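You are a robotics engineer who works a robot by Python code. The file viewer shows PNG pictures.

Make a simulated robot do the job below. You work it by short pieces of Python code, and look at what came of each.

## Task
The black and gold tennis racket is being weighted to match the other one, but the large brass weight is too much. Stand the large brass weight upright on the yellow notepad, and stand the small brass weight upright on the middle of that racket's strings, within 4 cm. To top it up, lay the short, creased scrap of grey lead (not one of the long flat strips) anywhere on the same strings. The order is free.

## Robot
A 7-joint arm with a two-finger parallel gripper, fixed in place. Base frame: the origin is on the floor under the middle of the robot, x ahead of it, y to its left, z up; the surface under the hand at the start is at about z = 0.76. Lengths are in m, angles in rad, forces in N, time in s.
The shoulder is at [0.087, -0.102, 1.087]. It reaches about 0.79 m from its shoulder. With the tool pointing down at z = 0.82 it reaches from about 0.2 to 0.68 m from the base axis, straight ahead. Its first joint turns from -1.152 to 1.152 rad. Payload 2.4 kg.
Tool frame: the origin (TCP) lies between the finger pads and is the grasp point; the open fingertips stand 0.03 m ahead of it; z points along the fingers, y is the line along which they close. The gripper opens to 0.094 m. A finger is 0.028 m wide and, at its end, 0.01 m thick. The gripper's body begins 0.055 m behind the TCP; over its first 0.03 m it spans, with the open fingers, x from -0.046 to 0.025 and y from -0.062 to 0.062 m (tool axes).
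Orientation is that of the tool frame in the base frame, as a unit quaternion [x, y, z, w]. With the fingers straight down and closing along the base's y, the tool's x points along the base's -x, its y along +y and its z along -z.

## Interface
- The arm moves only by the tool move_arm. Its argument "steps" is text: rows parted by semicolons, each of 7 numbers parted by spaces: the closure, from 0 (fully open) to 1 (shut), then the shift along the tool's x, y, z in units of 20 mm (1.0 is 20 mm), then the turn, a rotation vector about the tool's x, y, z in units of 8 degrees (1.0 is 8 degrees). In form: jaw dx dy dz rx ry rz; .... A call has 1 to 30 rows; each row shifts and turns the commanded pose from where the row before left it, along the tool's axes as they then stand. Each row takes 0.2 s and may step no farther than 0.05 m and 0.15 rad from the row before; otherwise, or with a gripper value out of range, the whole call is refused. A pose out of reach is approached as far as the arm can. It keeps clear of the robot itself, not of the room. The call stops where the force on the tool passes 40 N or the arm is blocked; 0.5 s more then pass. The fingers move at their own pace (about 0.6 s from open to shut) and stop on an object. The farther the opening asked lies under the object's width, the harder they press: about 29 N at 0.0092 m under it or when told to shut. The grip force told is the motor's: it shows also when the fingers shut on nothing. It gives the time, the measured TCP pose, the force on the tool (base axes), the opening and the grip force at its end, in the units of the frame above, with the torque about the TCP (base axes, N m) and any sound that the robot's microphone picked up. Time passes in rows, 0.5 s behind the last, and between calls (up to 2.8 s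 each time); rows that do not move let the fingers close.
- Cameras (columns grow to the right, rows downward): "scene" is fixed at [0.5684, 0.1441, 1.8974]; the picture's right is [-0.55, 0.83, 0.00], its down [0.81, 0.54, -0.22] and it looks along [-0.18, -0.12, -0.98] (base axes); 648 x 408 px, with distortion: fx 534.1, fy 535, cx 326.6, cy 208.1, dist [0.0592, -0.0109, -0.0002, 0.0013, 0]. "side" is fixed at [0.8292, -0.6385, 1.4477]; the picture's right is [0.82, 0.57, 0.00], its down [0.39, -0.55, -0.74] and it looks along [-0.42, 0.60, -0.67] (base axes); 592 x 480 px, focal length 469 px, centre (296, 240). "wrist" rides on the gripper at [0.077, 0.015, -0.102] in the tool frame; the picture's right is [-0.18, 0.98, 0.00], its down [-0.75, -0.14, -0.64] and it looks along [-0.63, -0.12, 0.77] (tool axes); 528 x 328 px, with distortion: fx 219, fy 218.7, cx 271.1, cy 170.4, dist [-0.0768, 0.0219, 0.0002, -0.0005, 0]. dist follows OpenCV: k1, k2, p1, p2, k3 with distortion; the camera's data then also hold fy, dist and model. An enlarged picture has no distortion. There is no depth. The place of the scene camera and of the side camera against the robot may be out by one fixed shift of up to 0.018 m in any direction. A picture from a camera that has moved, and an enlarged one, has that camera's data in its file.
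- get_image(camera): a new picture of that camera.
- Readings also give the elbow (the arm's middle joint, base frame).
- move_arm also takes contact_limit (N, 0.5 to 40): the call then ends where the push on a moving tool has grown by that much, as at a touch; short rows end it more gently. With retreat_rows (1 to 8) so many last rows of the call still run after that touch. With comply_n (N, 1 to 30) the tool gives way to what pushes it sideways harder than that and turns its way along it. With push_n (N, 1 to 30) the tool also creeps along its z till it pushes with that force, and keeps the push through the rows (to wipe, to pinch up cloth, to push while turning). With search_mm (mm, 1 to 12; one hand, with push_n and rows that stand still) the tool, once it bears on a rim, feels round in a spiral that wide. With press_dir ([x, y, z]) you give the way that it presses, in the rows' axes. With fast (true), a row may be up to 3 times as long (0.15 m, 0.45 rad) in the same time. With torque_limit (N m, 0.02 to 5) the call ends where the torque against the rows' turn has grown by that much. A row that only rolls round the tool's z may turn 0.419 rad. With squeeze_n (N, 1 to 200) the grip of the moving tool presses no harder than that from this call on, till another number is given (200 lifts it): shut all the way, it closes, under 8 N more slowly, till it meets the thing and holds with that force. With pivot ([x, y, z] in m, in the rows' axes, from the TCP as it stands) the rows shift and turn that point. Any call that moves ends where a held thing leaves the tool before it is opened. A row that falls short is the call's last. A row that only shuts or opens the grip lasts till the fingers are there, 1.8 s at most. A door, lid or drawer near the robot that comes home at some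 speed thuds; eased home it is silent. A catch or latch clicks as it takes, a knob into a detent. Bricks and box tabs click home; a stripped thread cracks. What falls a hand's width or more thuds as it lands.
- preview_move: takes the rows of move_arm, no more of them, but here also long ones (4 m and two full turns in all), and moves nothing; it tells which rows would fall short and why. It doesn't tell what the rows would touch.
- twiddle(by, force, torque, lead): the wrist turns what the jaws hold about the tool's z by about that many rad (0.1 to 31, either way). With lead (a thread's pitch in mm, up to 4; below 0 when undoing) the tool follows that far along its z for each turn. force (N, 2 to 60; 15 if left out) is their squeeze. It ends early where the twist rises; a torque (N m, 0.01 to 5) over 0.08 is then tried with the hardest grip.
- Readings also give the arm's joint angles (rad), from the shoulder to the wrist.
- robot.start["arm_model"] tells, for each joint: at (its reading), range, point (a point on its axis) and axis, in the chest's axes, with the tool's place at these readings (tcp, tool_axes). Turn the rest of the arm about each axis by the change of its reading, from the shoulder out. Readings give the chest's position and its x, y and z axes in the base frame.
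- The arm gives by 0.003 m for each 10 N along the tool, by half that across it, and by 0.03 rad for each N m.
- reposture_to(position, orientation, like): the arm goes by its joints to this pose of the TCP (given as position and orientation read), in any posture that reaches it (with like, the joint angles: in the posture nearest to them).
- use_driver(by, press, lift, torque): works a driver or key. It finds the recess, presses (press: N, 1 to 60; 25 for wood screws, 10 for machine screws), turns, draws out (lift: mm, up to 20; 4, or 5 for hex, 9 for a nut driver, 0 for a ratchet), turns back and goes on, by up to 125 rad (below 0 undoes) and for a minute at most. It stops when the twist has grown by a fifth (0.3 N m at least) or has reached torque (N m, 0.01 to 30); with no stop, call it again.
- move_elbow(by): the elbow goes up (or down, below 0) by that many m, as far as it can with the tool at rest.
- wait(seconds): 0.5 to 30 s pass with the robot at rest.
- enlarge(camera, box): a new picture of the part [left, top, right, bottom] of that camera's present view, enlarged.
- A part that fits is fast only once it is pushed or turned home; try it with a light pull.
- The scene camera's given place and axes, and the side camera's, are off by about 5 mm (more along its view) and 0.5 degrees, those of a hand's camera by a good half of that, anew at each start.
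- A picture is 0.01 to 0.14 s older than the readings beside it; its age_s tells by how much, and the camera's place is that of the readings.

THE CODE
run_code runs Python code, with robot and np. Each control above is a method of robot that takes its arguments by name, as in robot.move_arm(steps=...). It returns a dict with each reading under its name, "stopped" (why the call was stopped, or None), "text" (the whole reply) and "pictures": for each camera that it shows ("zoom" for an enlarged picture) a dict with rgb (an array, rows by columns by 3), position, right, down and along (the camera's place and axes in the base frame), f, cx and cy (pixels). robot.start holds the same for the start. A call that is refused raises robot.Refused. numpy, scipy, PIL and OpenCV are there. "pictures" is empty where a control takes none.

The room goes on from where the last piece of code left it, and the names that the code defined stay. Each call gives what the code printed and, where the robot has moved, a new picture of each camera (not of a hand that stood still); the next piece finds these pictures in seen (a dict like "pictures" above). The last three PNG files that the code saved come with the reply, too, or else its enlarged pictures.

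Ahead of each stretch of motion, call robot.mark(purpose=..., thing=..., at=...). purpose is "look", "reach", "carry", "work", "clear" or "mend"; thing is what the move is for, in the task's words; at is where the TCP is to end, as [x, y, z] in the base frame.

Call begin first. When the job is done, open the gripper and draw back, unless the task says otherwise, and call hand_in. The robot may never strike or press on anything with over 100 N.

Request:
begin()

```text
The code runs in /workdir/runs/start0.
clock: 0.0
position: [0.3577, -0.132, 1.0346]
orientation: [-0.001, 1.0, 0.0, 0.0]
wrist_force: [-0.4, 0.6, -0.7]
wrist_torque: [-0.02, -0.02, 0.0]
width: 0.094
gripper_force: 0.1
joint angles: [0.866, -0.757, 0.129, 2.229, 0.0, 0.784, -0.108]
elbow: [0.1515, -0.1091, 1.404]
chest position: [0.0001, 0.0008, 1.1211]
chest axes: [[1.0, 0.0004, 0.0], [-0.0004, 1.0, 0.0], [0.0, 0.0, 1.0]]
at 0 s; pictures: scene, wrist, side
```

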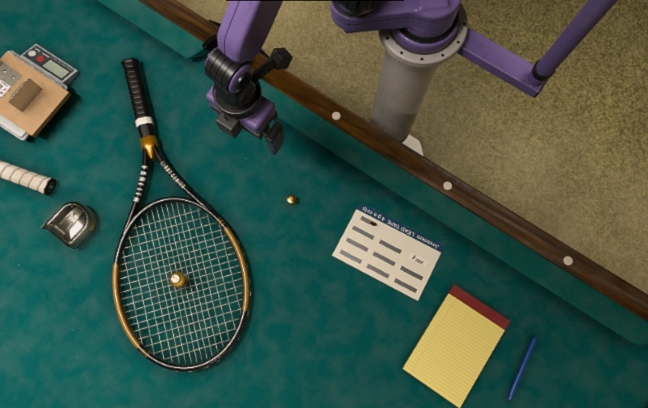

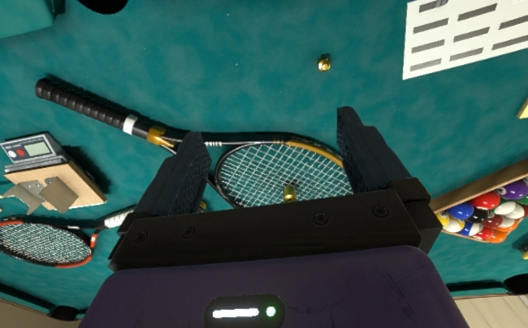

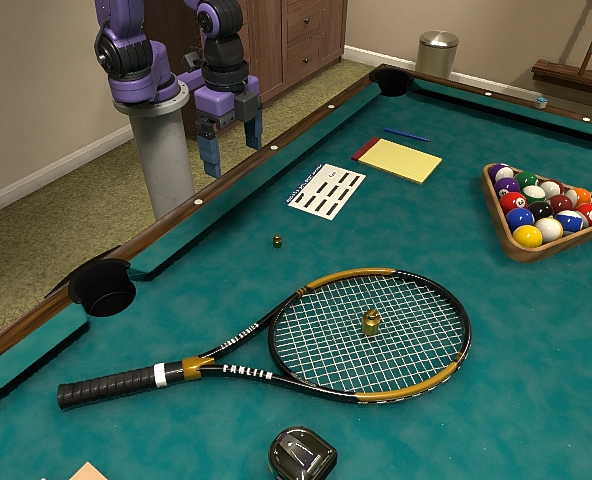

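```python
from PIL import Image
print(robot.start.keys())
print(robot.start['arm_model'])
for k,v in robot.start['pictures'].items():
    print(k,{a:b for a,b in v.items() if a!='rgb'})
Z={}
def zoom(cam,box,name):
    r=robot.enlarge(camera=cam,box=box)
    p=r['pictures']['zoom']
    Z[name]=p
    Image.fromarray(p['rgb']).save(name+'.png')
    print(name,p['rgb'].shape,{a:b for a,b in p.items() if a!='rgb'})
    return p
zoom('scene',[325,195,450,305],'card_sc')
zoom('side',[280,150,375,230],'card_si')
zoom('wrist',[390,0,528,100],'card_w')
```

```text
dict_keys(['stopped', 'text', 'clock', 'position', 'orientation', 'wrist_force', 'wrist_torque', 'width', 'gripper_force', 'joint angles', 'elbow', 'chest position', 'chest axes', 'pictures', 'arm_model'])
{'at': [0.86586, -0.758, 0.1295, 2.22861, -0.00017, 0.78348, -0.10838], 'range': [[-1.11701, 1.11701], [-2.25147, 2.25147], [-1.46608, 2.05949], [0.03491, 2.56563], [-2.86234, 2.86234], [-2.00713, 2.00713], [-3.00197, 3.00197]], 'point': [[0.0, 0.0, -0.113], [0.0868, -0.1021, -0.033], [0.0868, -0.1021, 0.0], [0.1503, -0.1089, 0.2853], [0.2294, -0.1175, 0.2431], [0.3576, -0.1314, 0.1136], [0.3576, -0.1314, 0.0506]], 'axis': [[0.0, 0.0, -1.0], [0.0, 0.0, -1.0], [0.1077, 0.9942, 0.0], [0.1077, 0.9942, 0.0], [0.7017, -0.076, -0.7084], [0.1076, 0.9942, -0.0001], [0.0001, -0.0001, -1.0]], 'slides': [False, False, False, False, False, False, False], 'tcp': [0.3576, -0.1314, -0.0844], 'tool_axes': [[-1.0, -0.0005, -0.0001], [-0.0005, 1.0, -0.0001], [0.0001, -0.0001, -1.0]]}
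scene {'position': array([0.5684, 0.1441, 1.8974]), 'right': array([-0.5538,  0.8326,  0.    ]), 'down': array([ 0.812 ,  0.5401, -0.2213]), 'along': array([-0.1843, -0.1226, -0.9752]), 'f': 534.1, 'cx': 326.6, 'cy': 208.1, 'fy': 535.0, 'dist': array([ 0.0592, -0.0109, -0.0002,  0.0013,  0.    ]), 'model': 'radial', 'age_s': 0.093}
wrist {'position': array([ 0.282 , -0.1154,  1.1373]), 'right': array([1.855e-01, 9.827e-01, 7.000e-04]), 'down': array([ 0.7535, -0.1427,  0.6419]), 'along': array([ 0.6308, -0.1185, -0.7669]), 'f': 219.0, 'cx': 271.1, 'cy': 170.4, 'fy': 218.7, 'dist': array([-0.0768,  0.0219,  0.0002, -0.0005,  0.    ]), 'model': 'radial', 'age_s': 0.051}
side {'position': array([ 0.8292, -0.6385,  1.4477]), 'right': array([0.819 , 0.5737, 0.    ]), 'down': array([ 0.3868, -0.5522, -0.7386]), 'along': array([-0.4237,  0.6049, -0.6742]), 'f': 469.2, 'cx': 296.0, 'cy': 240.0, 'age_s': 0.074}
card_sc (411, 648, 3) {'position': array([0.5684, 0.1441, 1.8974]), 'right': array([-0.5538,  0.8326,  0.    ]), 'down': array([ 0.812 ,  0.5401, -0.2213]), 'along': array([-0.1843, -0.1226, -0.9752]), 'f': 2000.2, 'cx': 96.8, 'cy': 48.9, 'age_s': 0.093}
card_si (480, 592, 3) {'position': array([ 0.8292, -0.6385,  1.4477]), 'right': array([0.819 , 0.5737, 0.    ]), 'down': array([ 0.3868, -0.5522, -0.7386]), 'along': array([-0.4237,  0.6049, -0.6742]), 'f': 2815.4, 'cx': 107.0, 'cy': 540.0, 'age_s': 0.074}
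card_w (328, 528, 3) {'position': array([ 0.282 , -0.1154,  1.1373]), 'right': array([1.855e-01, 9.827e-01, 7.000e-04]), 'down': array([ 0.7535, -0.1427,  0.6419]), 'along': array([ 0.6308, -0.1185, -0.7669]), 'f': 651.1, 'cx': -328.6, 'cy': 544.4, 'age_s': 0.051}
at 0 s; pictures: card_sc.png, card_si.png, card_w.png
```

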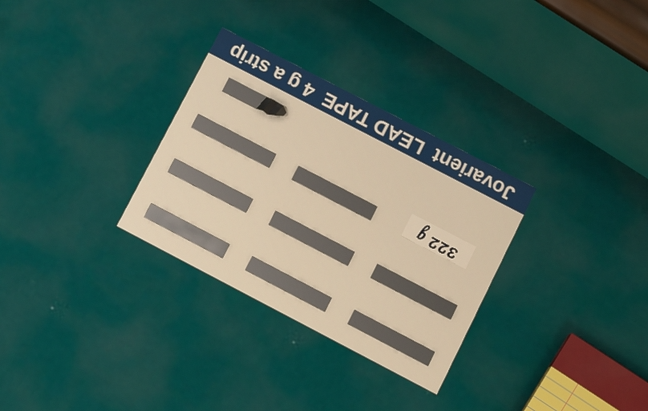

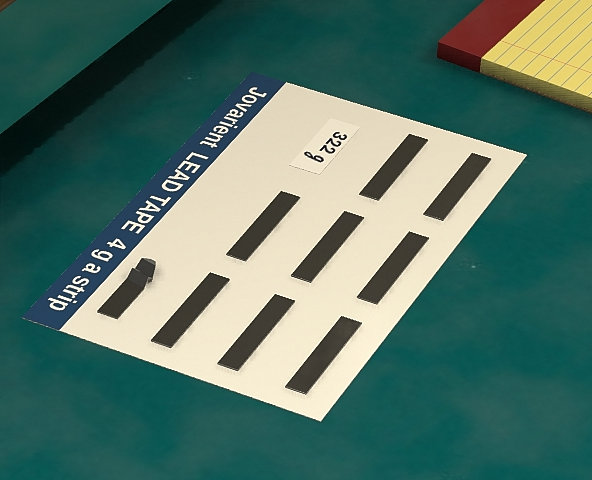

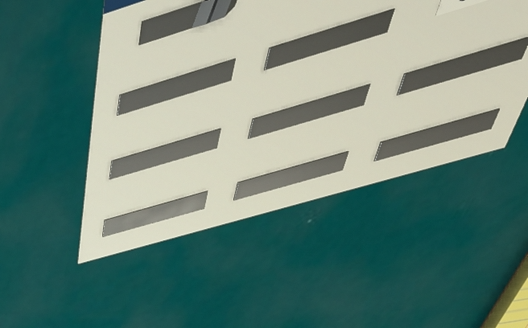

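```python
def up(name,box,s=4,out=None):
    im=Image.fromarray(Z[name]['rgb']).crop(box)
    im=im.resize((im.width*s,im.height*s),Image.BICUBIC); im.save((out or name+'_u')+'.png')
zoom('scene',[355,210,390,232],'sc_sc')
zoom('side',[290,185,314,205],'sc_si')
zoom('wrist',[415,0,460,28],'sc_w')
```

```text
sc_sc (411, 648, 3) {'position': array([0.5684, 0.1441, 1.8974]), 'right': array([-0.5538,  0.8326,  0.    ]), 'down': array([ 0.812 ,  0.5401, -0.2213]), 'along': array([-0.1843, -0.1226, -0.9752]), 'f': 8532.0, 'cx': -408.1, 'cy': -0.7, 'age_s': 0.093}
sc_si (480, 592, 3) {'position': array([ 0.8292, -0.6385,  1.4477]), 'right': array([0.819 , 0.5737, 0.    ]), 'down': array([ 0.3868, -0.5522, -0.7386]), 'along': array([-0.4237,  0.6049, -0.6742]), 'f': 7507.8, 'cx': 200.0, 'cy': 960.0, 'age_s': 0.074}
sc_w (328, 528, 3) {'position': array([ 0.282 , -0.1154,  1.1373]), 'right': array([1.855e-01, 9.827e-01, 7.000e-04]), 'down': array([ 0.7535, -0.1427,  0.6419]), 'along': array([ 0.6308, -0.1185, -0.7669]), 'f': 2227.3, 'cx': -1541.8, 'cy': 1862.3, 'age_s': 0.051}
at 0 s; pictures: sc_sc.png, sc_si.png, sc_w.png
```

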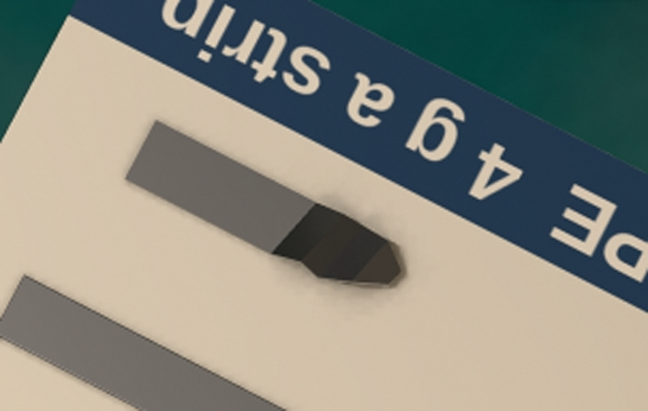

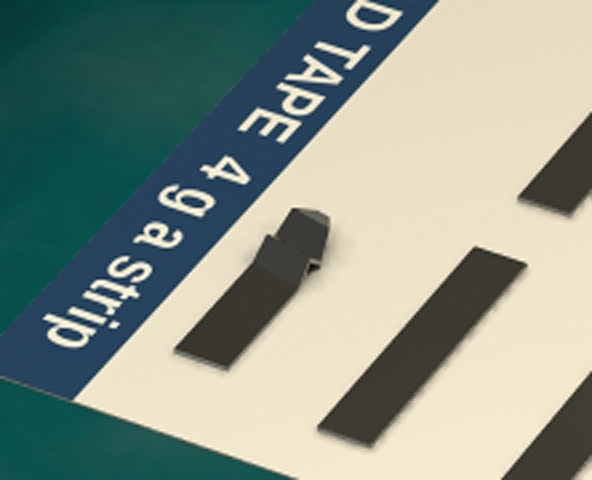

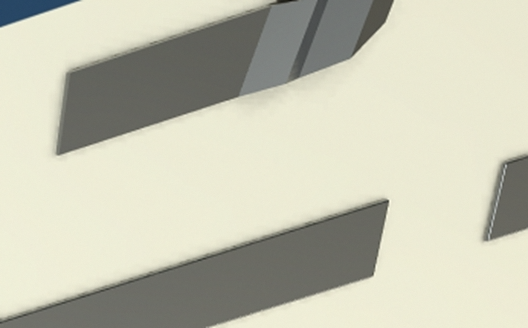

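```python
zoom('scene',[158,267,198,292],'L_sc')
zoom('side',[348,303,394,341],'L_si')
zoom('wrist',[265,178,315,210],'L_w')
```

```text
L_sc (411, 648, 3) {'position': array([0.5684, 0.1441, 1.8974]), 'right': array([-0.5538,  0.8326,  0.    ]), 'down': array([ 0.812 ,  0.5401, -0.2213]), 'along': array([-0.1843, -0.1226, -0.9752]), 'f': 8532.0, 'cx': 2686.9, 'cy': -928.5, 'age_s': 0.093}
L_si (480, 592, 3) {'position': array([ 0.8292, -0.6385,  1.4477]), 'right': array([0.819 , 0.5737, 0.    ]), 'down': array([ 0.3868, -0.5522, -0.7386]), 'along': array([-0.4237,  0.6049, -0.6742]), 'f': 5927.2, 'cx': -651.4, 'cy': -795.8, 'age_s': 0.074}
L_w (328, 528, 3) {'position': array([ 0.282 , -0.1154,  1.1373]), 'right': array([1.855e-01, 9.827e-01, 7.000e-04]), 'down': array([ 0.7535, -0.1427,  0.6419]), 'along': array([ 0.6308, -0.1185, -0.7669]), 'f': 2233.6, 'cx': 69.9, 'cy': -78.1, 'age_s': 0.051}
at 0 s; pictures: L_sc.png, L_si.png, L_w.png
```

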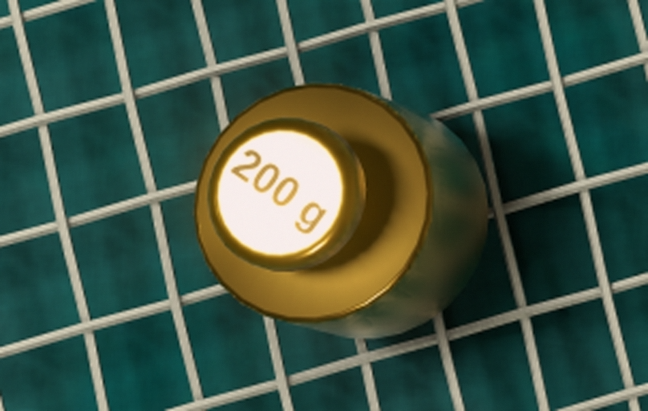

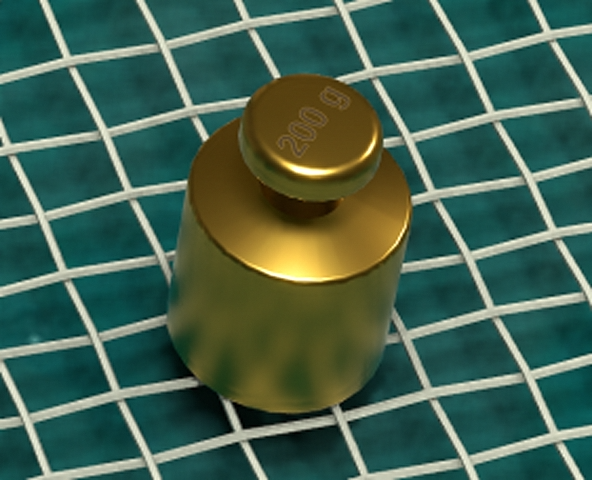

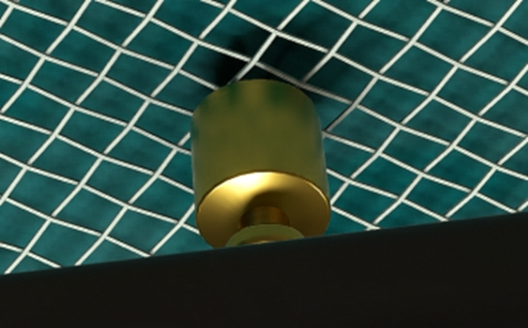

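```python
zoom('scene',[271,187,311,212],'S_sc')
zoom('side',[260,228,294,256],'S_si')
zoom('wrist',[300,48,350,80],'S_w')
```

```text
S_sc (411, 648, 3) {'position': array([0.5684, 0.1441, 1.8974]), 'right': array([-0.5538,  0.8326,  0.    ]), 'down': array([ 0.812 ,  0.5401, -0.2213]), 'along': array([-0.1843, -0.1226, -0.9752]), 'f': 8532.0, 'cx': 892.3, 'cy': 342.5, 'age_s': 0.093}
S_si (480, 592, 3) {'position': array([ 0.8292, -0.6385,  1.4477]), 'right': array([0.819 , 0.5737, 0.    ]), 'down': array([ 0.3868, -0.5522, -0.7386]), 'along': array([-0.4237,  0.6049, -0.6742]), 'f': 7507.8, 'cx': 600.0, 'cy': 208.0, 'age_s': 0.074}
S_w (328, 528, 3) {'position': array([ 0.282 , -0.1154,  1.1373]), 'right': array([1.855e-01, 9.827e-01, 7.000e-04]), 'down': array([ 0.7535, -0.1427,  0.6419]), 'along': array([ 0.6308, -0.1185, -0.7669]), 'f': 2066.2, 'cx': -259.3, 'cy': 1194.7, 'age_s': 0.051}
at 0 s; pictures: S_sc.png, S_si.png, S_w.png
```

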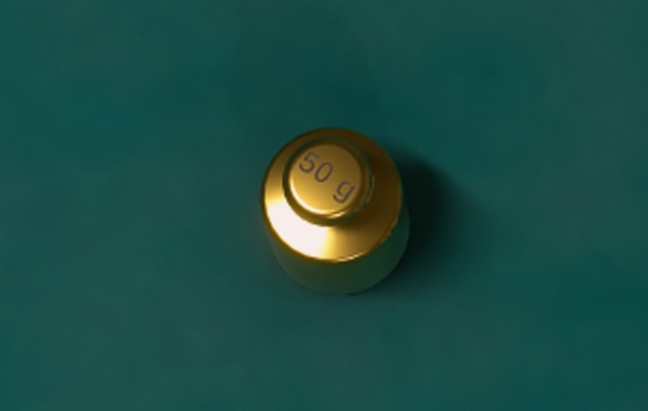

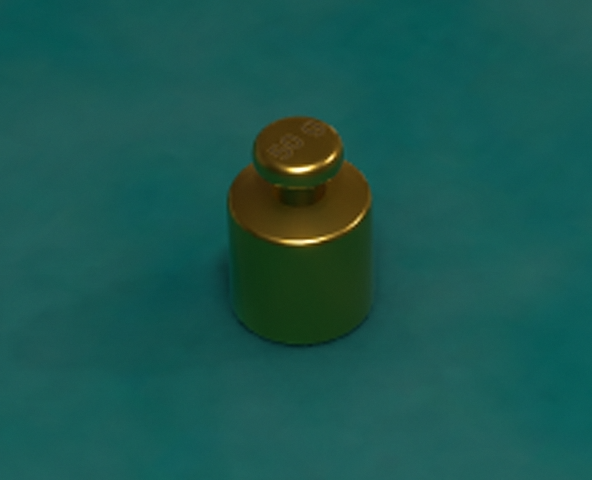

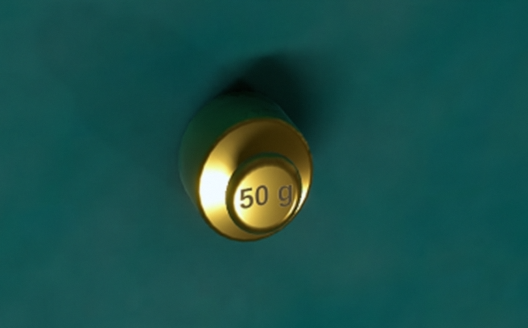

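```python
import cv2
from scipy.spatial.transform import Rotation as Rot
def ray(p,u,v):
    if 'dist' in p and p.get('dist') is not None:
        K=np.array([[p['f'],0,p['cx']],[0,p.get('fy',p['f']),p['cy']],[0,0,1.]])
        x,y=cv2.undistortPoints(np.array([[[u,v]]],float),K,np.array(p['dist'],float))[0,0]
    else:
        x=(u-p['cx'])/p['f']; y=(v-p['cy'])/p['f']
    d=x*np.array(p['right'])+y*np.array(p['down'])+np.array(p['along'])
    return np.array(p['position'],float),d/np.linalg.norm(d)
def proj(p,X):
    d=np.array(X)-p['position']
    x=d@p['right']/(d@p['along']); y=d@p['down']/(d@p['along'])
    if p.get('dist') is not None:
        k1,k2,p1,p2,k3=p['dist']; r2=x*x+y*y; s=1+k1*r2+k2*r2*r2+k3*r2**3
        x,y=x*s+2*p1*x*y+p2*(r2+2*x*x), y*s+p1*(r2+2*y*y)+2*p2*x*y
    return np.array([p['cx']+p['f']*x,p['cy']+p.get('fy',p['f'])*y])
def onz(p,u,v,z):
    o,d=ray(p,u,v); return o+d*(z-o[2])/d[2]
def tri(obs):
    A=np.zeros((3,3));b=np.zeros(3);R=[]
    for p,u,v in obs:
        if isinstance(p,str):p=Z[p]
        o,d=ray(p,u,v);M=np.eye(3)-np.outer(d,d);A+=M;b+=M@o;R.append((o,M))
    X=np.linalg.solve(A,b)
    return X,[round(float(np.linalg.norm(M@(X-o))*1000),1) for o,M in R]
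np.set_printoptions(precision=4,suppress=True)
F={
'card_c1':[('card_sc',117.5,226),('card_si',321,421),('card_w',78.5,263.5)],
'card_c2':[('card_sc',436.5,394),('card_si',527,155),('card_w',504,148)],
'card_c3':[('card_sc',208,53.5),('card_si',61,330),('card_w',104,13)],
'card_c4':[('card_sc',524,215),('card_si',286,83)],
'scr_a':[('sc_sc',156,121),('sc_si',175,350),('sc_w',66,72)],
'scr_b':[('sc_sc',125,179),('sc_si',227,367),('sc_w',57,154)],
'S_top':[('S_sc',326,178),('S_si',298,143),('S_w',266,197)],
'L_top':[('L_sc',280,191),('L_si',313,122)],
}
for k,o in F.items():
    print(k,*tri(o), '| sc+si',*tri(o[:2]), '|',[onz(Z[a],u,v,.76)[:2] for a,u,v in o] if 'top' not in k else '')
```

```text
card_c1 [0.4314 0.0728 0.7714] [4.9, 3.3, 6.9] | sc+si [0.4333 0.0686 0.7713] [1.5, 1.5] | [array([0.4333, 0.0685]), array([0.4251, 0.0801]), array([0.4345, 0.0862])]
card_c2 [0.412  0.2687 0.7713] [2.8, 2.7, 2.6] | sc+si [0.4124 0.2679 0.7699] [2.3, 2.3] | [array([0.4132, 0.2698]), array([0.404 , 0.2805]), array([0.4155, 0.2841])]
card_c3 [0.3214 0.0602 0.7744] [3.0, 4.5, 6.7] | sc+si [0.3214 0.057  0.7716] [1.0, 1.0] | [array([0.3198, 0.0566]), array([0.3116, 0.0688]), array([0.3227, 0.0749])]
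card_c4 [0.2994 0.257  0.769 ] [2.1, 2.1] | sc+si [0.2994 0.257  0.769 ] [2.1, 2.1] | [array([0.2992, 0.2587]), array([0.2902, 0.2684])]
scr_a [0.3268 0.0773 0.7749] [2.3, 4.4, 5.9] | sc+si [0.3265 0.0747 0.7717] [1.1, 1.1] | [array([0.325 , 0.0745]), array([0.3165, 0.0869]), array([0.3288, 0.0922])]
scr_b [0.3356 0.0782 0.775 ] [2.5, 4.4, 6.0] | sc+si [0.3354 0.0755 0.772 ] [1.3, 1.3] | [array([0.3342, 0.0754]), array([0.3253, 0.088 ]), array([0.3378, 0.0933])]
S_top [ 0.3815 -0.0625  0.7984] [6.7, 4.4, 10.1] | sc+si [ 0.3834 -0.0691  0.7996] [0.6, 0.6] | 
L_top [ 0.6505 -0.1602  0.8326] [1.2, 1.2] | sc+si [ 0.6505 -0.1602  0.8326] [1.2, 1.2] |
at 0 s; pictures: none, as the robot has not moved
```

```python
zoom('scene',[205,95,300,160],'G_sc')
zoom('side',[180,100,280,185],'G_si')
zoom('wrist',[120,80,440,260],'G_w')
P0=np.array(robot.start['position']);R0=Rot.from_quat(robot.start['orientation'])
for n in ['G_sc','G_si','G_w']:
    im=Z[n]['rgb'].copy()
    for sy in (-1,1):
        for x in (-.014,.014):
            for y in (.047,.057):
                q=proj(Z[n],P0+R0.apply([x,sy*y,.03]))
                cv2.circle(im,(int(round(q[0])),int(round(q[1]))),2,(255,0,0) if y<.05 else (255,255,0),-1)
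    Image.fromarray(im).resize((im.shape[1]*2,im.shape[0]*2),Image.BICUBIC).save(n+'.png')
```

```text
G_sc (411, 648, 3) {'position': array([0.5684, 0.1441, 1.8974]), 'right': array([-0.5538,  0.8326,  0.    ]), 'down': array([ 0.812 ,  0.5401, -0.2213]), 'along': array([-0.1843, -0.1226, -0.9752]), 'f': 3387.4, 'cx': 792.8, 'cy': 714.1, 'age_s': 0.093}
G_si (480, 592, 3) {'position': array([ 0.8292, -0.6385,  1.4477]), 'right': array([0.819 , 0.5737, 0.    ]), 'down': array([ 0.3868, -0.5522, -0.7386]), 'along': array([-0.4237,  0.6049, -0.6742]), 'f': 2649.8, 'cx': 668.7, 'cy': 790.6, 'age_s': 0.074}
G_w (328, 528, 3) {'position': array([ 0.282 , -0.1154,  1.1373]), 'right': array([0.1855, 0.9827, 0.0007]), 'down': array([ 0.7535, -0.1427,  0.6419]), 'along': array([ 0.6308, -0.1185, -0.7669]), 'f': 344.4, 'cx': 248.0, 'cy': 164.8, 'age_s': 0.051}
at 0 s; pictures: G_sc.png, G_si.png, G_w.png
```

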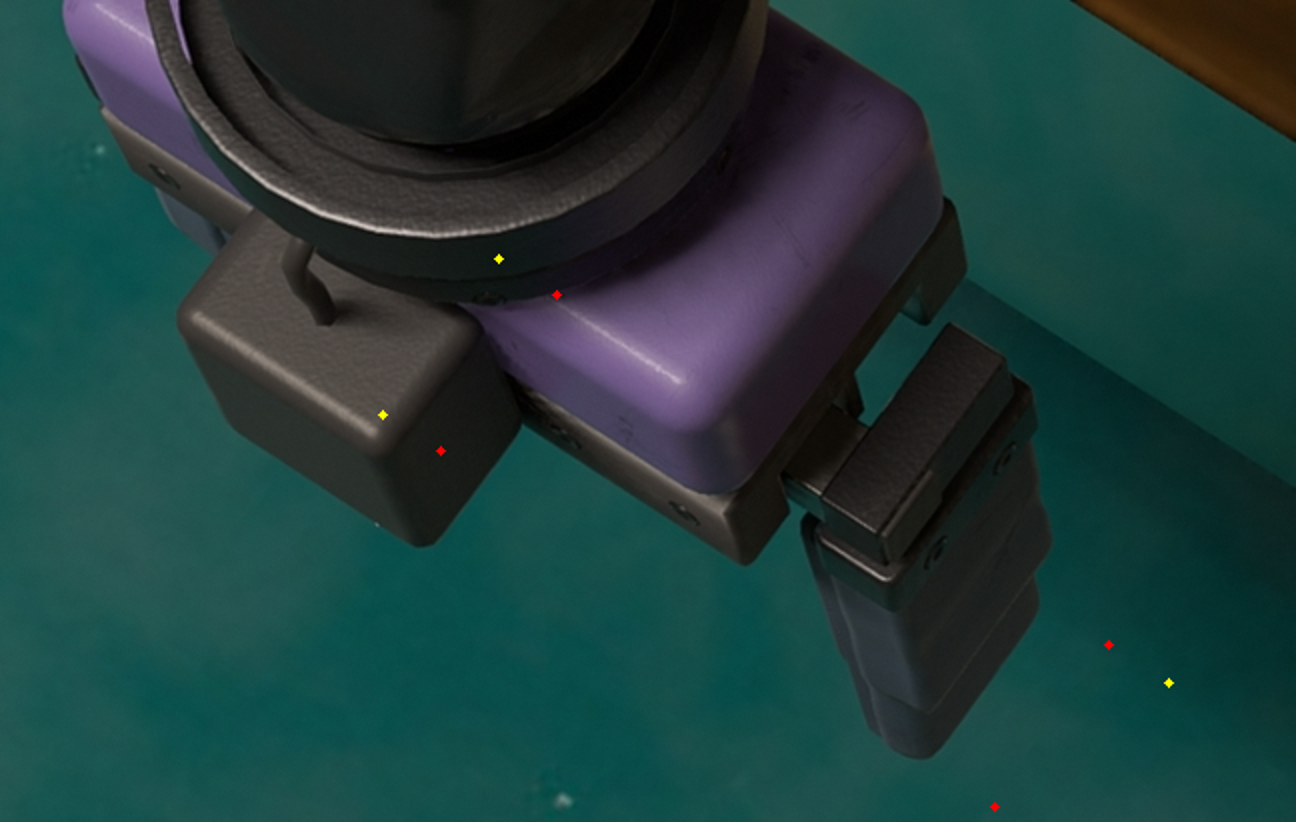

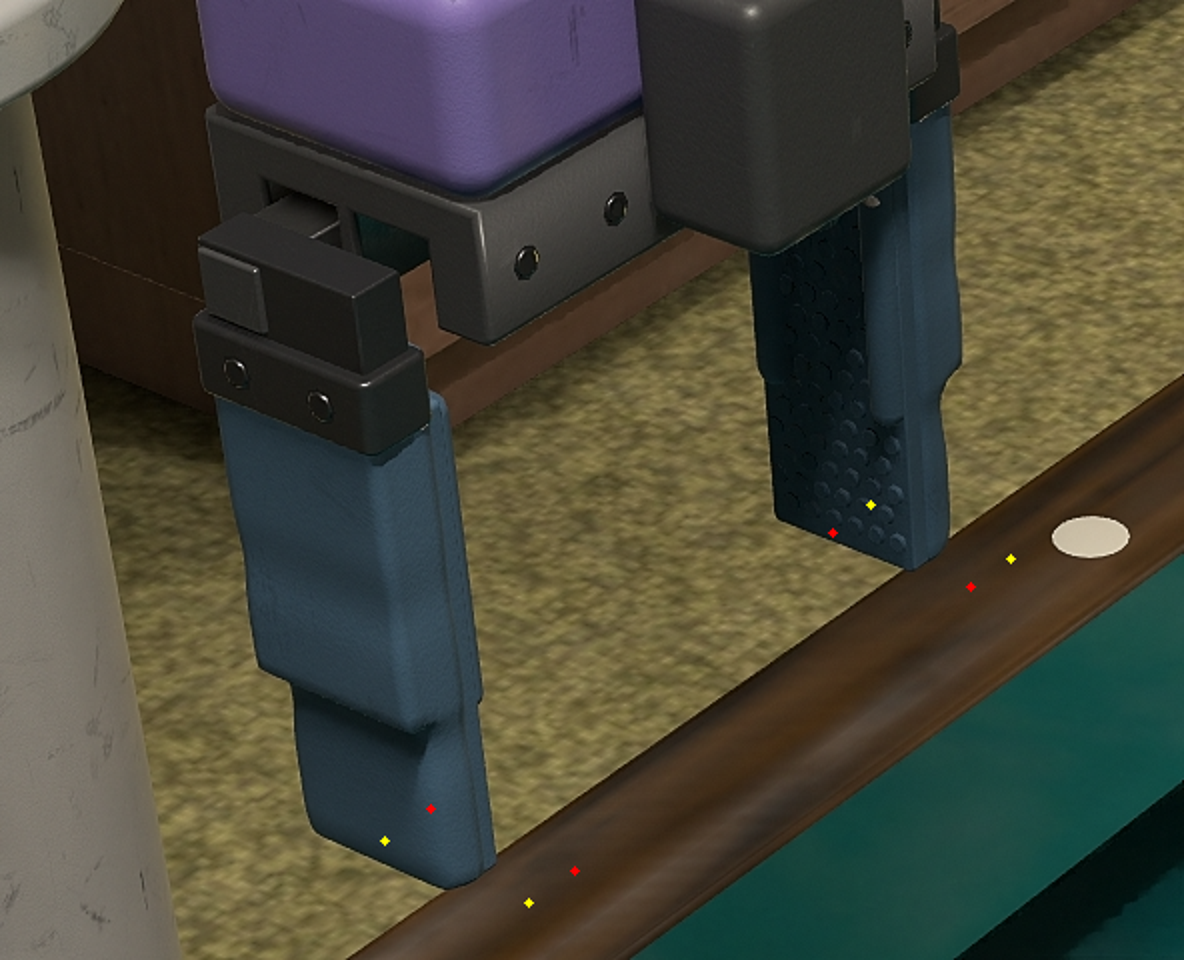

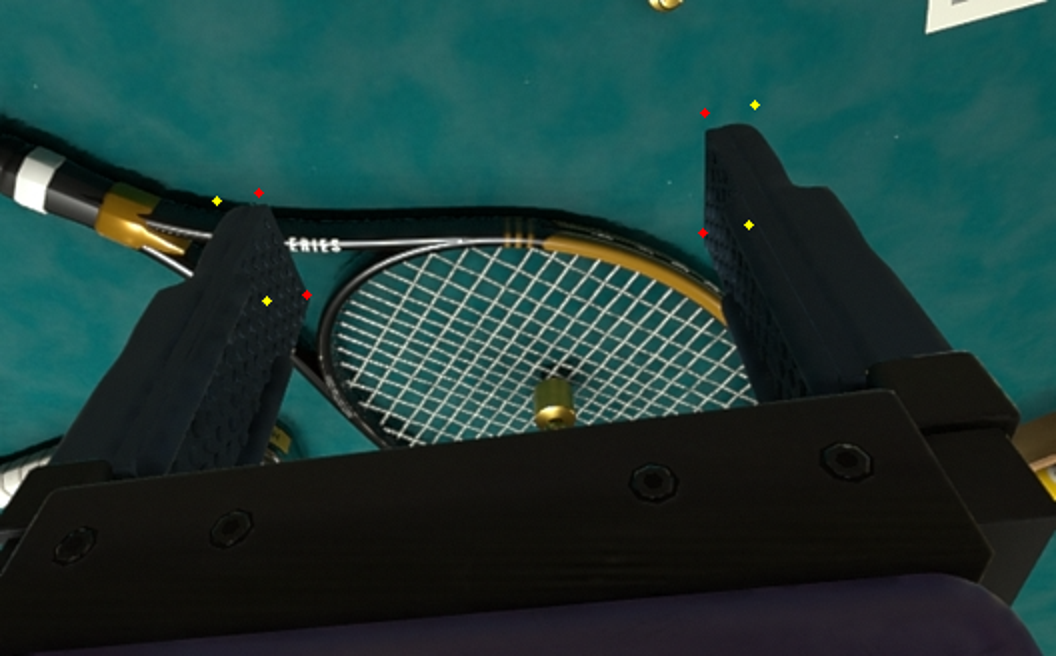

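```python
zoom('scene',[100,185,265,380],'R_sc')
zoom('side',[255,255,485,415],'R_si')
zoom('scene',[390,275,520,408],'N_sc')
```

```text
R_sc (411, 648, 3) {'position': array([0.5684, 0.1441, 1.8974]), 'right': array([-0.5538,  0.8326,  0.    ]), 'down': array([ 0.812 ,  0.5401, -0.2213]), 'along': array([-0.1843, -0.1226, -0.9752]), 'f': 1132.9, 'cx': 627.2, 'cy': 48.8, 'age_s': 0.093}
R_si (480, 592, 3) {'position': array([ 0.8292, -0.6385,  1.4477]), 'right': array([0.819 , 0.5737, 0.    ]), 'down': array([ 0.3868, -0.5522, -0.7386]), 'along': array([-0.4237,  0.6049, -0.6742]), 'f': 1207.8, 'cx': 105.5, 'cy': -4.5, 'age_s': 0.074}
N_sc (411, 648, 3) {'position': array([0.5684, 0.1441, 1.8974]), 'right': array([-0.5538,  0.8326,  0.    ]), 'down': array([ 0.812 ,  0.5401, -0.2213]), 'along': array([-0.1843, -0.1226, -0.9752]), 'f': 1665.8, 'cx': -72.6, 'cy': -206.5, 'age_s': 0.093}
at 0 s; pictures: R_sc.png, R_si.png, N_sc.png
```

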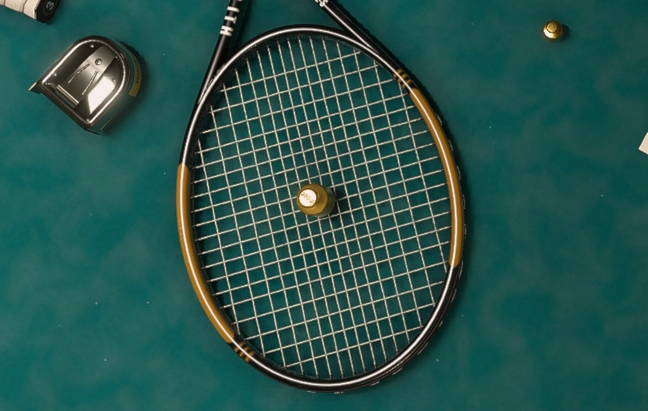

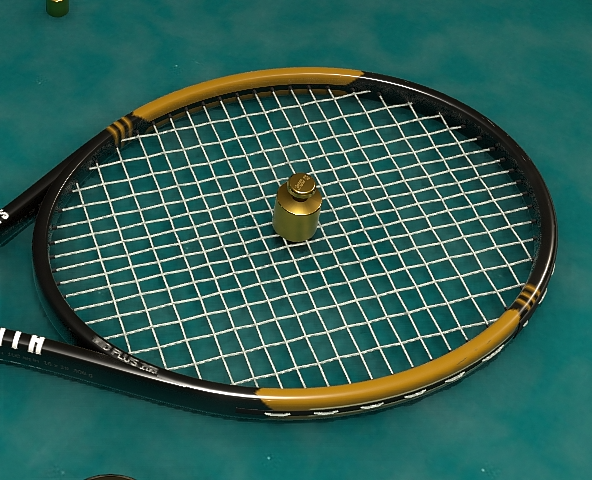

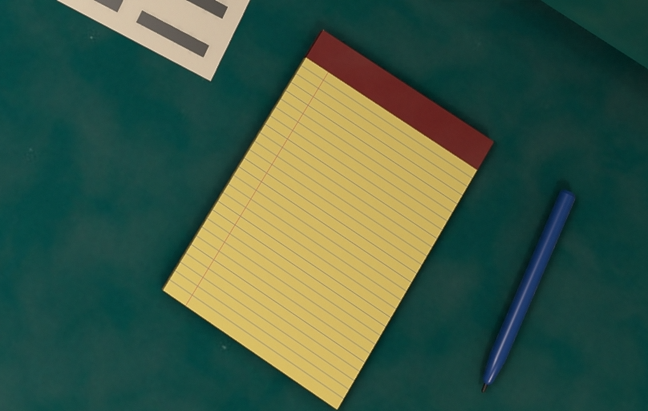

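```python
zoom('side',[345,120,450,195],'N_si')
zoom('scene',[100,50,230,200],'H_sc')
zoom('wrist',[20,30,270,180],'H_w')
```

```text
N_si (480, 592, 3) {'position': array([ 0.8292, -0.6385,  1.4477]), 'right': array([0.819 , 0.5737, 0.    ]), 'down': array([ 0.3868, -0.5522, -0.7386]), 'along': array([-0.4237,  0.6049, -0.6742]), 'f': 2645.6, 'cx': -276.3, 'cy': 705.1, 'age_s': 0.074}
H_sc (411, 648, 3) {'position': array([0.5684, 0.1441, 1.8974]), 'right': array([-0.5538,  0.8326,  0.    ]), 'down': array([ 0.812 ,  0.5401, -0.2213]), 'along': array([-0.1843, -0.1226, -0.9752]), 'f': 1474.2, 'cx': 766.5, 'cy': 432.6, 'age_s': 0.093}
H_w (328, 528, 3) {'position': array([ 0.282 , -0.1154,  1.1373]), 'right': array([0.1855, 0.9827, 0.0007]), 'down': array([ 0.7535, -0.1427,  0.6419]), 'along': array([ 0.6308, -0.1185, -0.7669]), 'f': 432.3, 'cx': 530.0, 'cy': 302.6, 'age_s': 0.051}
at 0 s; pictures: N_si.png, H_sc.png, H_w.png
```

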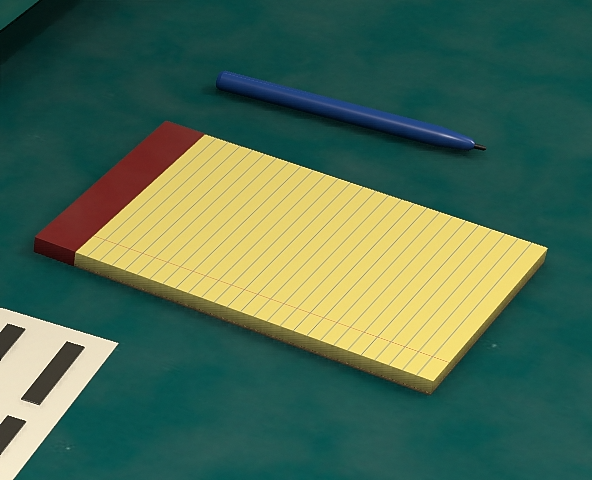

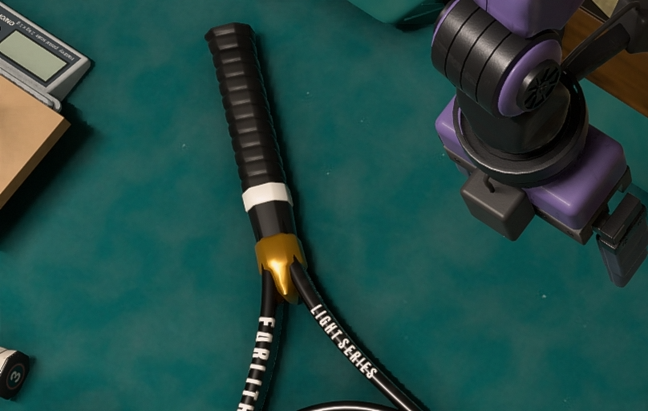

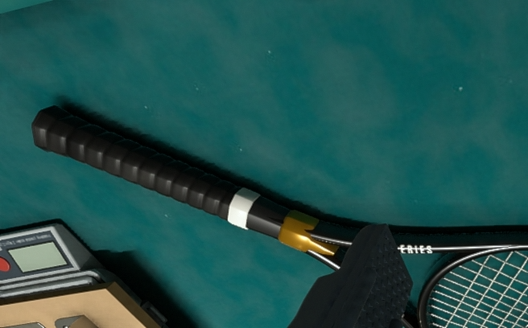

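```python
from scipy.optimize import least_squares
CAM={}
def camof(n):
    return 'scene' if n.endswith('_sc') else 'side' if n.endswith('_si') else 'wrist'
F.update({
'spA':[('H_sc',544,297),('H_w',460,88.5),('G_sc',281,400.5)],
'spB':[('H_sc',381,117),('H_w',269,51.5),('G_sc',50,75)],
'spC':[('H_sc',321,173),('H_w',240.5,150)],
'spD':[('card_sc',294,342),('card_si',474,267),('card_w',310,220)],
'spE':[('N_sc',224,347),('N_si',493,346)],
'spF':[('R_sc',148,302),('R_si',483,470)],
'spG':[('card_sc',525,141),('card_si',189,77)],
'spH':[('R_sc',122,174),('R_si',176,458)],
'spI':[('card_sc',52,308),('R_si',176,66)],
'pad1':[('N_sc',163.5,290),('N_si',433,381)],
'pad2':[('N_sc',338,408.5),('N_si',547.5,248)],
'pad3':[('N_sc',476,169),('N_si',206,134.5)],
'pad4':[('N_sc',306,57.5),('N_si',76,252)],
})
def tp(P,R,v): return P+R.apply(v)
# robot points: (pose, sign x, sign y, half-opening, picture,u,v)
G=[(P0,R0,1,1,.047,'G_si',388,258),(P0,R0,-1,1,.047,'G_si',455.5,285),(P0,R0,-1,-1,.047,'G_si',248,432),
   (P0,R0,1,1,.047,'G_w',353,65),(P0,R0,-1,1,.047,'G_w',352.5,118),(P0,R0,1,-1,.047,'G_w',134,102.5),(P0,R0,-1,-1,.047,'G_w',153.5,148.5)]
EXTRA=[]
def corr(p,cam,x):
    i={'scene':3,'side':9,'wrist':15}[cam]
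    Rc=np.array([p['right'],p['down'],p['along']]).T
    q=dict(p)
    q['position']=np.array(p['position'])+Rc@x[i:i+3]+(x[:3] if cam!='wrist' else 0)
    Rn=Rc@Rot.from_rotvec(x[i+3:i+6]).as_matrix()
    q['right'],q['down'],q['along']=Rn.T
    return q
ZT=[None]
def BA(verbose=True):
    global XC,PT
    keys=list(F)
    X0=np.concatenate([np.zeros(21),[.76,.013]]+[tri(F[k])[0] for k in keys])
    sig=np.array([.01]*3+[.003,.003,.005]+[.005]*3+[.003,.003,.005]+[.005]*3+[.0017,.0017,.003]+[.003]*3)
    def res(x,show=False):
        r=list(x[:21]/sig)+[(x[21]-.76)/.006,(x[22]-.013)/.001]
        if ZT[0] is not None: r.append((x[21]-ZT[0])/.0005)
        cache={}
        def cz(n):
            if n not in cache: cache[n]=corr(Z[n],camof(n),x)
            return cache[n]
        for j,k in enumerate(keys):
            X=x[23+3*j:26+3*j]; e=[]
            for n,u,v in F[k]:
                d=proj(cz(n),X)-[u,v]; s=1.0 if Z[n]['f']<3000 else 2.0
                if 'top' in k: s*=1.5
                r+=list(d/s); e.append(np.round(d,1))
            if k.startswith('sp'): r.append((X[2]-x[21])/.0003)
            if k.startswith('card'): r.append((X[2]-x[21]-.0005)/.0004)
            if show: print(k,X,*e)
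        for P,R,sx,sy,h,n,u,v in G:
            d=proj(cz(n),tp(P,R,[sx*x[22],sy*h,.0297]))-[u,v]; r+=list(d/2.)
            if show: print('G',n,np.round(d,1))
        return np.array(r)
    s=least_squares(res,X0,x_scale=.001,loss='soft_l1',f_scale=2)
    XC=s.x[:23];PT={k:s.x[23+3*j:26+3*j] for j,k in enumerate(keys)}
    if verbose: res(s.x,True)
    print('shift',XC[:3],'\nscene',XC[3:9],'\nside',XC[9:15],'\nwrist',XC[15:21],'table',XC[21:],'cost',s.cost)
    return s
s=BA()
def C(n): return corr(Z[n],camof(n),XC)
```

```text
card_c1 [0.4306 0.0861 0.759 ] [0.  0.2] [-0.  0.] [-0.1 -0.1]
card_c2 [0.4105 0.284  0.7591] [0.1 0.2] [0.2 0.1] [-0.3 -0.5]
card_c3 [0.3186 0.0749 0.759 ] [ 1.2 -0. ] [-0.6 -0.1] [-0.1  0.9]
card_c4 [0.2981 0.2727 0.7588] [-0.3 -0.4] [ 0.3 -0.5]
scr_a [0.3243 0.0918 0.7597] [-1.1  0.1] [-0.5  1. ] [ 0.4 -0. ]
scr_b [0.3332 0.0927 0.7601] [-0.6 -0.5] [0.9 0.3] [ 0.1 -0.1]
S_top [ 0.3805 -0.051   0.7866] [-1.   1.2] [ 0.8 -1.2] [-0.4 -0.5]
L_top [ 0.6463 -0.1415  0.8173] [-0.7  3.1] [-3.5 -0.6]
spA [ 0.358  -0.1886  0.7585] [-0.4 -0.8] [ 1.  -0.2] [-0.5  0.2]
spB [ 0.3054 -0.328   0.7585] [60.2 36.2] [-0.6 -0. ] [-4.7 -2.8]
spC [ 0.3724 -0.3976  0.7584] [ 1.4 -0.2] [-0.8  1.9]
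spD [0.43   0.2036 0.7585] [0.5 0.4] [-0.4 -0.1] [-0.3  0.3]
spE [0.5485 0.3794 0.7585] [ 0.4 -0.5] [0.3 0.4]
spF [ 0.8166 -0.2242  0.7585] [-0.6  1.6] [-0.9 -0.2]
spG [0.2613 0.2518 0.7586] [ 0.5 -0.3] [0.2 0.7]
spH [ 0.6674 -0.3208  0.7586] [ 44.3 -53.6] [1.6 1.5]
spI [0.4884 0.0801 0.7583] [-0.8 -1.7] [ 75.4 -92. ]
pad1 [0.5408 0.3272 0.7669] [ 0. -0.] [0. 0.]
pad2 [0.5409 0.4571 0.7666] [-0.1  0.2] [-0.2 -0. ]
pad3 [0.3641 0.4569 0.7669] [-0.1  0.6] [-0.4 -0.1]
pad4 [0.3634 0.3277 0.7667] [-0.   0.1] [-0.1 -0. ]
G G_si [-0.5  1. ]
G G_si [-1.6 -0.1]
G G_si [ 1.4 -2.5]
G G_w [-1.8 -0.1]
G G_w [-1.5  0.4]
G G_w [ 1.  -0.5]
G G_w [ 2.3 -0.2]
shift [-0.0032  0.0107 -0.011 ] 
scene [-0.0015  0.0007  0.01   -0.0026  0.0063 -0.0021] 
side [ 0.0002 -0.0033  0.0015 -0.0012  0.0051 -0.0005] 
wrist [-0.0005 -0.0007 -0.0038  0.0025 -0.002  -0.0049] table [0.7585 0.0131] cost 728.4897016251533
at 0 s; pictures: none, as the robot has not moved
```

```python
del F['spB'],F['spH'],F['spI']
s=BA()
def ctri(obs): return tri([(C(n),u,v) for n,u,v in obs])
def circ(im,p,c,r,col,s=1):
    a=np.linspace(0,2*np.pi,40)
    for t in a:
        q=proj(p,np.array(c)+[r*np.cos(t),r*np.sin(t),0])*s
        cv2.circle(im,(int(round(q[0])),int(round(q[1]))),1,col,-1)
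L=PT['L_top'];S=PT['S_top']
print('L shoulder',ctri([('L_sc',313,203),('L_si',300,197),('L_w',263,217)]))
print('S shoulder',ctri([('S_sc',332,195),('S_si',300,197),('S_w',254,180)]))
ims=[]
for pre,c,r,zs in (('L',L,.0152,(.771,.803)),('S',S,.0095,(.7585,.778))):
    row=[]
    for sfx in ('_sc','_si','_w'):
        im=Z[pre+sfx]['rgb'].copy()
        for z in zs: circ(im,C(pre+sfx),[c[0],c[1],z],r,(255,0,0))
        row.append(cv2.copyMakeBorder(im,0,480-im.shape[0],0,0,0))
    ims.append(np.hstack(row))
Image.fromarray(np.vstack(ims)).save('ov.png')
def ortho(p,x0,x1,y0,y1,z,res):
    xs=np.arange(x0,x1,res);ys=np.arange(y0,y1,res)
    X,Y=np.meshgrid(xs,ys,indexing='ij')
    q=proj(p,np.stack([X,Y,np.full_like(X,z)],-1))
    return cv2.remap(p['rgb'],q[0].astype(np.float32),q[1].astype(np.float32),cv2.INTER_CUBIC)
a=ortho(C('R_sc'),.45,.85,-.33,.07,.771,.0005);b=ortho(C('R_si'),.45,.85,-.33,.07,.771,.0005)
Image.fromarray(np.hstack([a,b])).save('ortho.png')
for z in np.arange(.766,.776,.001):
    o=[ortho(C(n),.56,.74,-.23,-.05,z,.0005)[...,0].astype(float).ravel() for n in('R_sc','R_si')]
    print(round(z,4),np.corrcoef(*o)[0,1].round(3))
```

```text
card_c1 [0.4304 0.0857 0.7596] [ 0. -0.] [ 0.2 -0. ] [-0.2 -0.2]
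card_c2 [0.4104 0.2833 0.7597] [-0.   0.1] [ 0.3 -0.1] [-0.4 -0.5]
card_c3 [0.3187 0.0745 0.7596] [ 1.2 -0. ] [-0.6 -0. ] [-0.1  0.9]
card_c4 [0.2983 0.2719 0.7594] [-0.4 -0.4] [ 0.3 -0.5]
scr_a [0.3244 0.0914 0.7603] [-1.1 -0. ] [-0.5  1.2] [ 0.4 -0. ]
scr_b [0.3333 0.0923 0.7607] [-0.7 -0.7] [1.  0.5] [ 0.1 -0.1]
S_top [ 0.3805 -0.0512  0.7873] [-0.7  0.9] [ 1.3 -1.2] [-0.5 -0.5]
L_top [ 0.6458 -0.1416  0.818 ] [-0.1  0.4] [-0.5 -0.1]
spA [ 0.3581 -0.1887  0.7591] [-0.3 -0.7] [ 0.7 -0.1] [-0.2  0.4]
spC [ 0.3725 -0.3975  0.759 ] [1.7 0.1] [-1.3  2.1]
spD [0.4298 0.203  0.7591] [0.4 0.2] [-0.3 -0.3] [-0.4  0.3]
spE [0.5482 0.3784 0.7591] [ 0.1 -0.7] [ 0.5 -0. ]
spF [ 0.8154 -0.2244  0.7591] [0.2 0.6] [-0.4  0.2]
spG [0.2616 0.2511 0.7592] [ 0.5 -0.2] [0.1 0.7]
pad1 [0.5404 0.3266 0.767 ] [ 0.1 -0.2] [0.1 0. ]
pad2 [0.5405 0.4563 0.7667] [-0.1  0.3] [-0.2 -0. ]
pad3 [0.3641 0.4558 0.7673] [-0.2  0.8] [-0.6 -0.1]
pad4 [0.3635 0.327  0.7671] [-0.   0.2] [-0.1 -0. ]
G G_si [-0.4  1. ]
G G_si [-1.3 -0.2]
G G_si [ 1.2 -2.1]
G G_w [-1.7 -0.2]
G G_w [-1.4  0.3]
G G_w [ 0.7 -0.5]
G G_w [ 2.1 -0.2]
shift [-0.0052  0.0125 -0.0125] 
scene [-0.0009  0.0009  0.0094 -0.0024  0.0032 -0.002 ] 
side [-0.0001 -0.0028  0.0008 -0.001   0.0057  0.0002] 
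wrist [-0.0005 -0.0007 -0.0035  0.0022 -0.0019 -0.0049] table [0.7591 0.013 ] cost 18.57867894851357
L shoulder (array([ 0.6459, -0.1417,  0.8023]), [0.1, 0.1, 0.1])
S shoulder (array([ 0.3803, -0.0511,  0.7775]), [0.2, 0.1, 0.1])
0.766 -0.179
0.767 -0.181
0.768 -0.181
0.769 -0.175
0.77 -0.144
0.771 -0.048
0.772 0.191
0.773 0.589
0.774 0.786
0.775 0.499
0.776 0.102
at 0 s; pictures: ov.png, ortho.png
```

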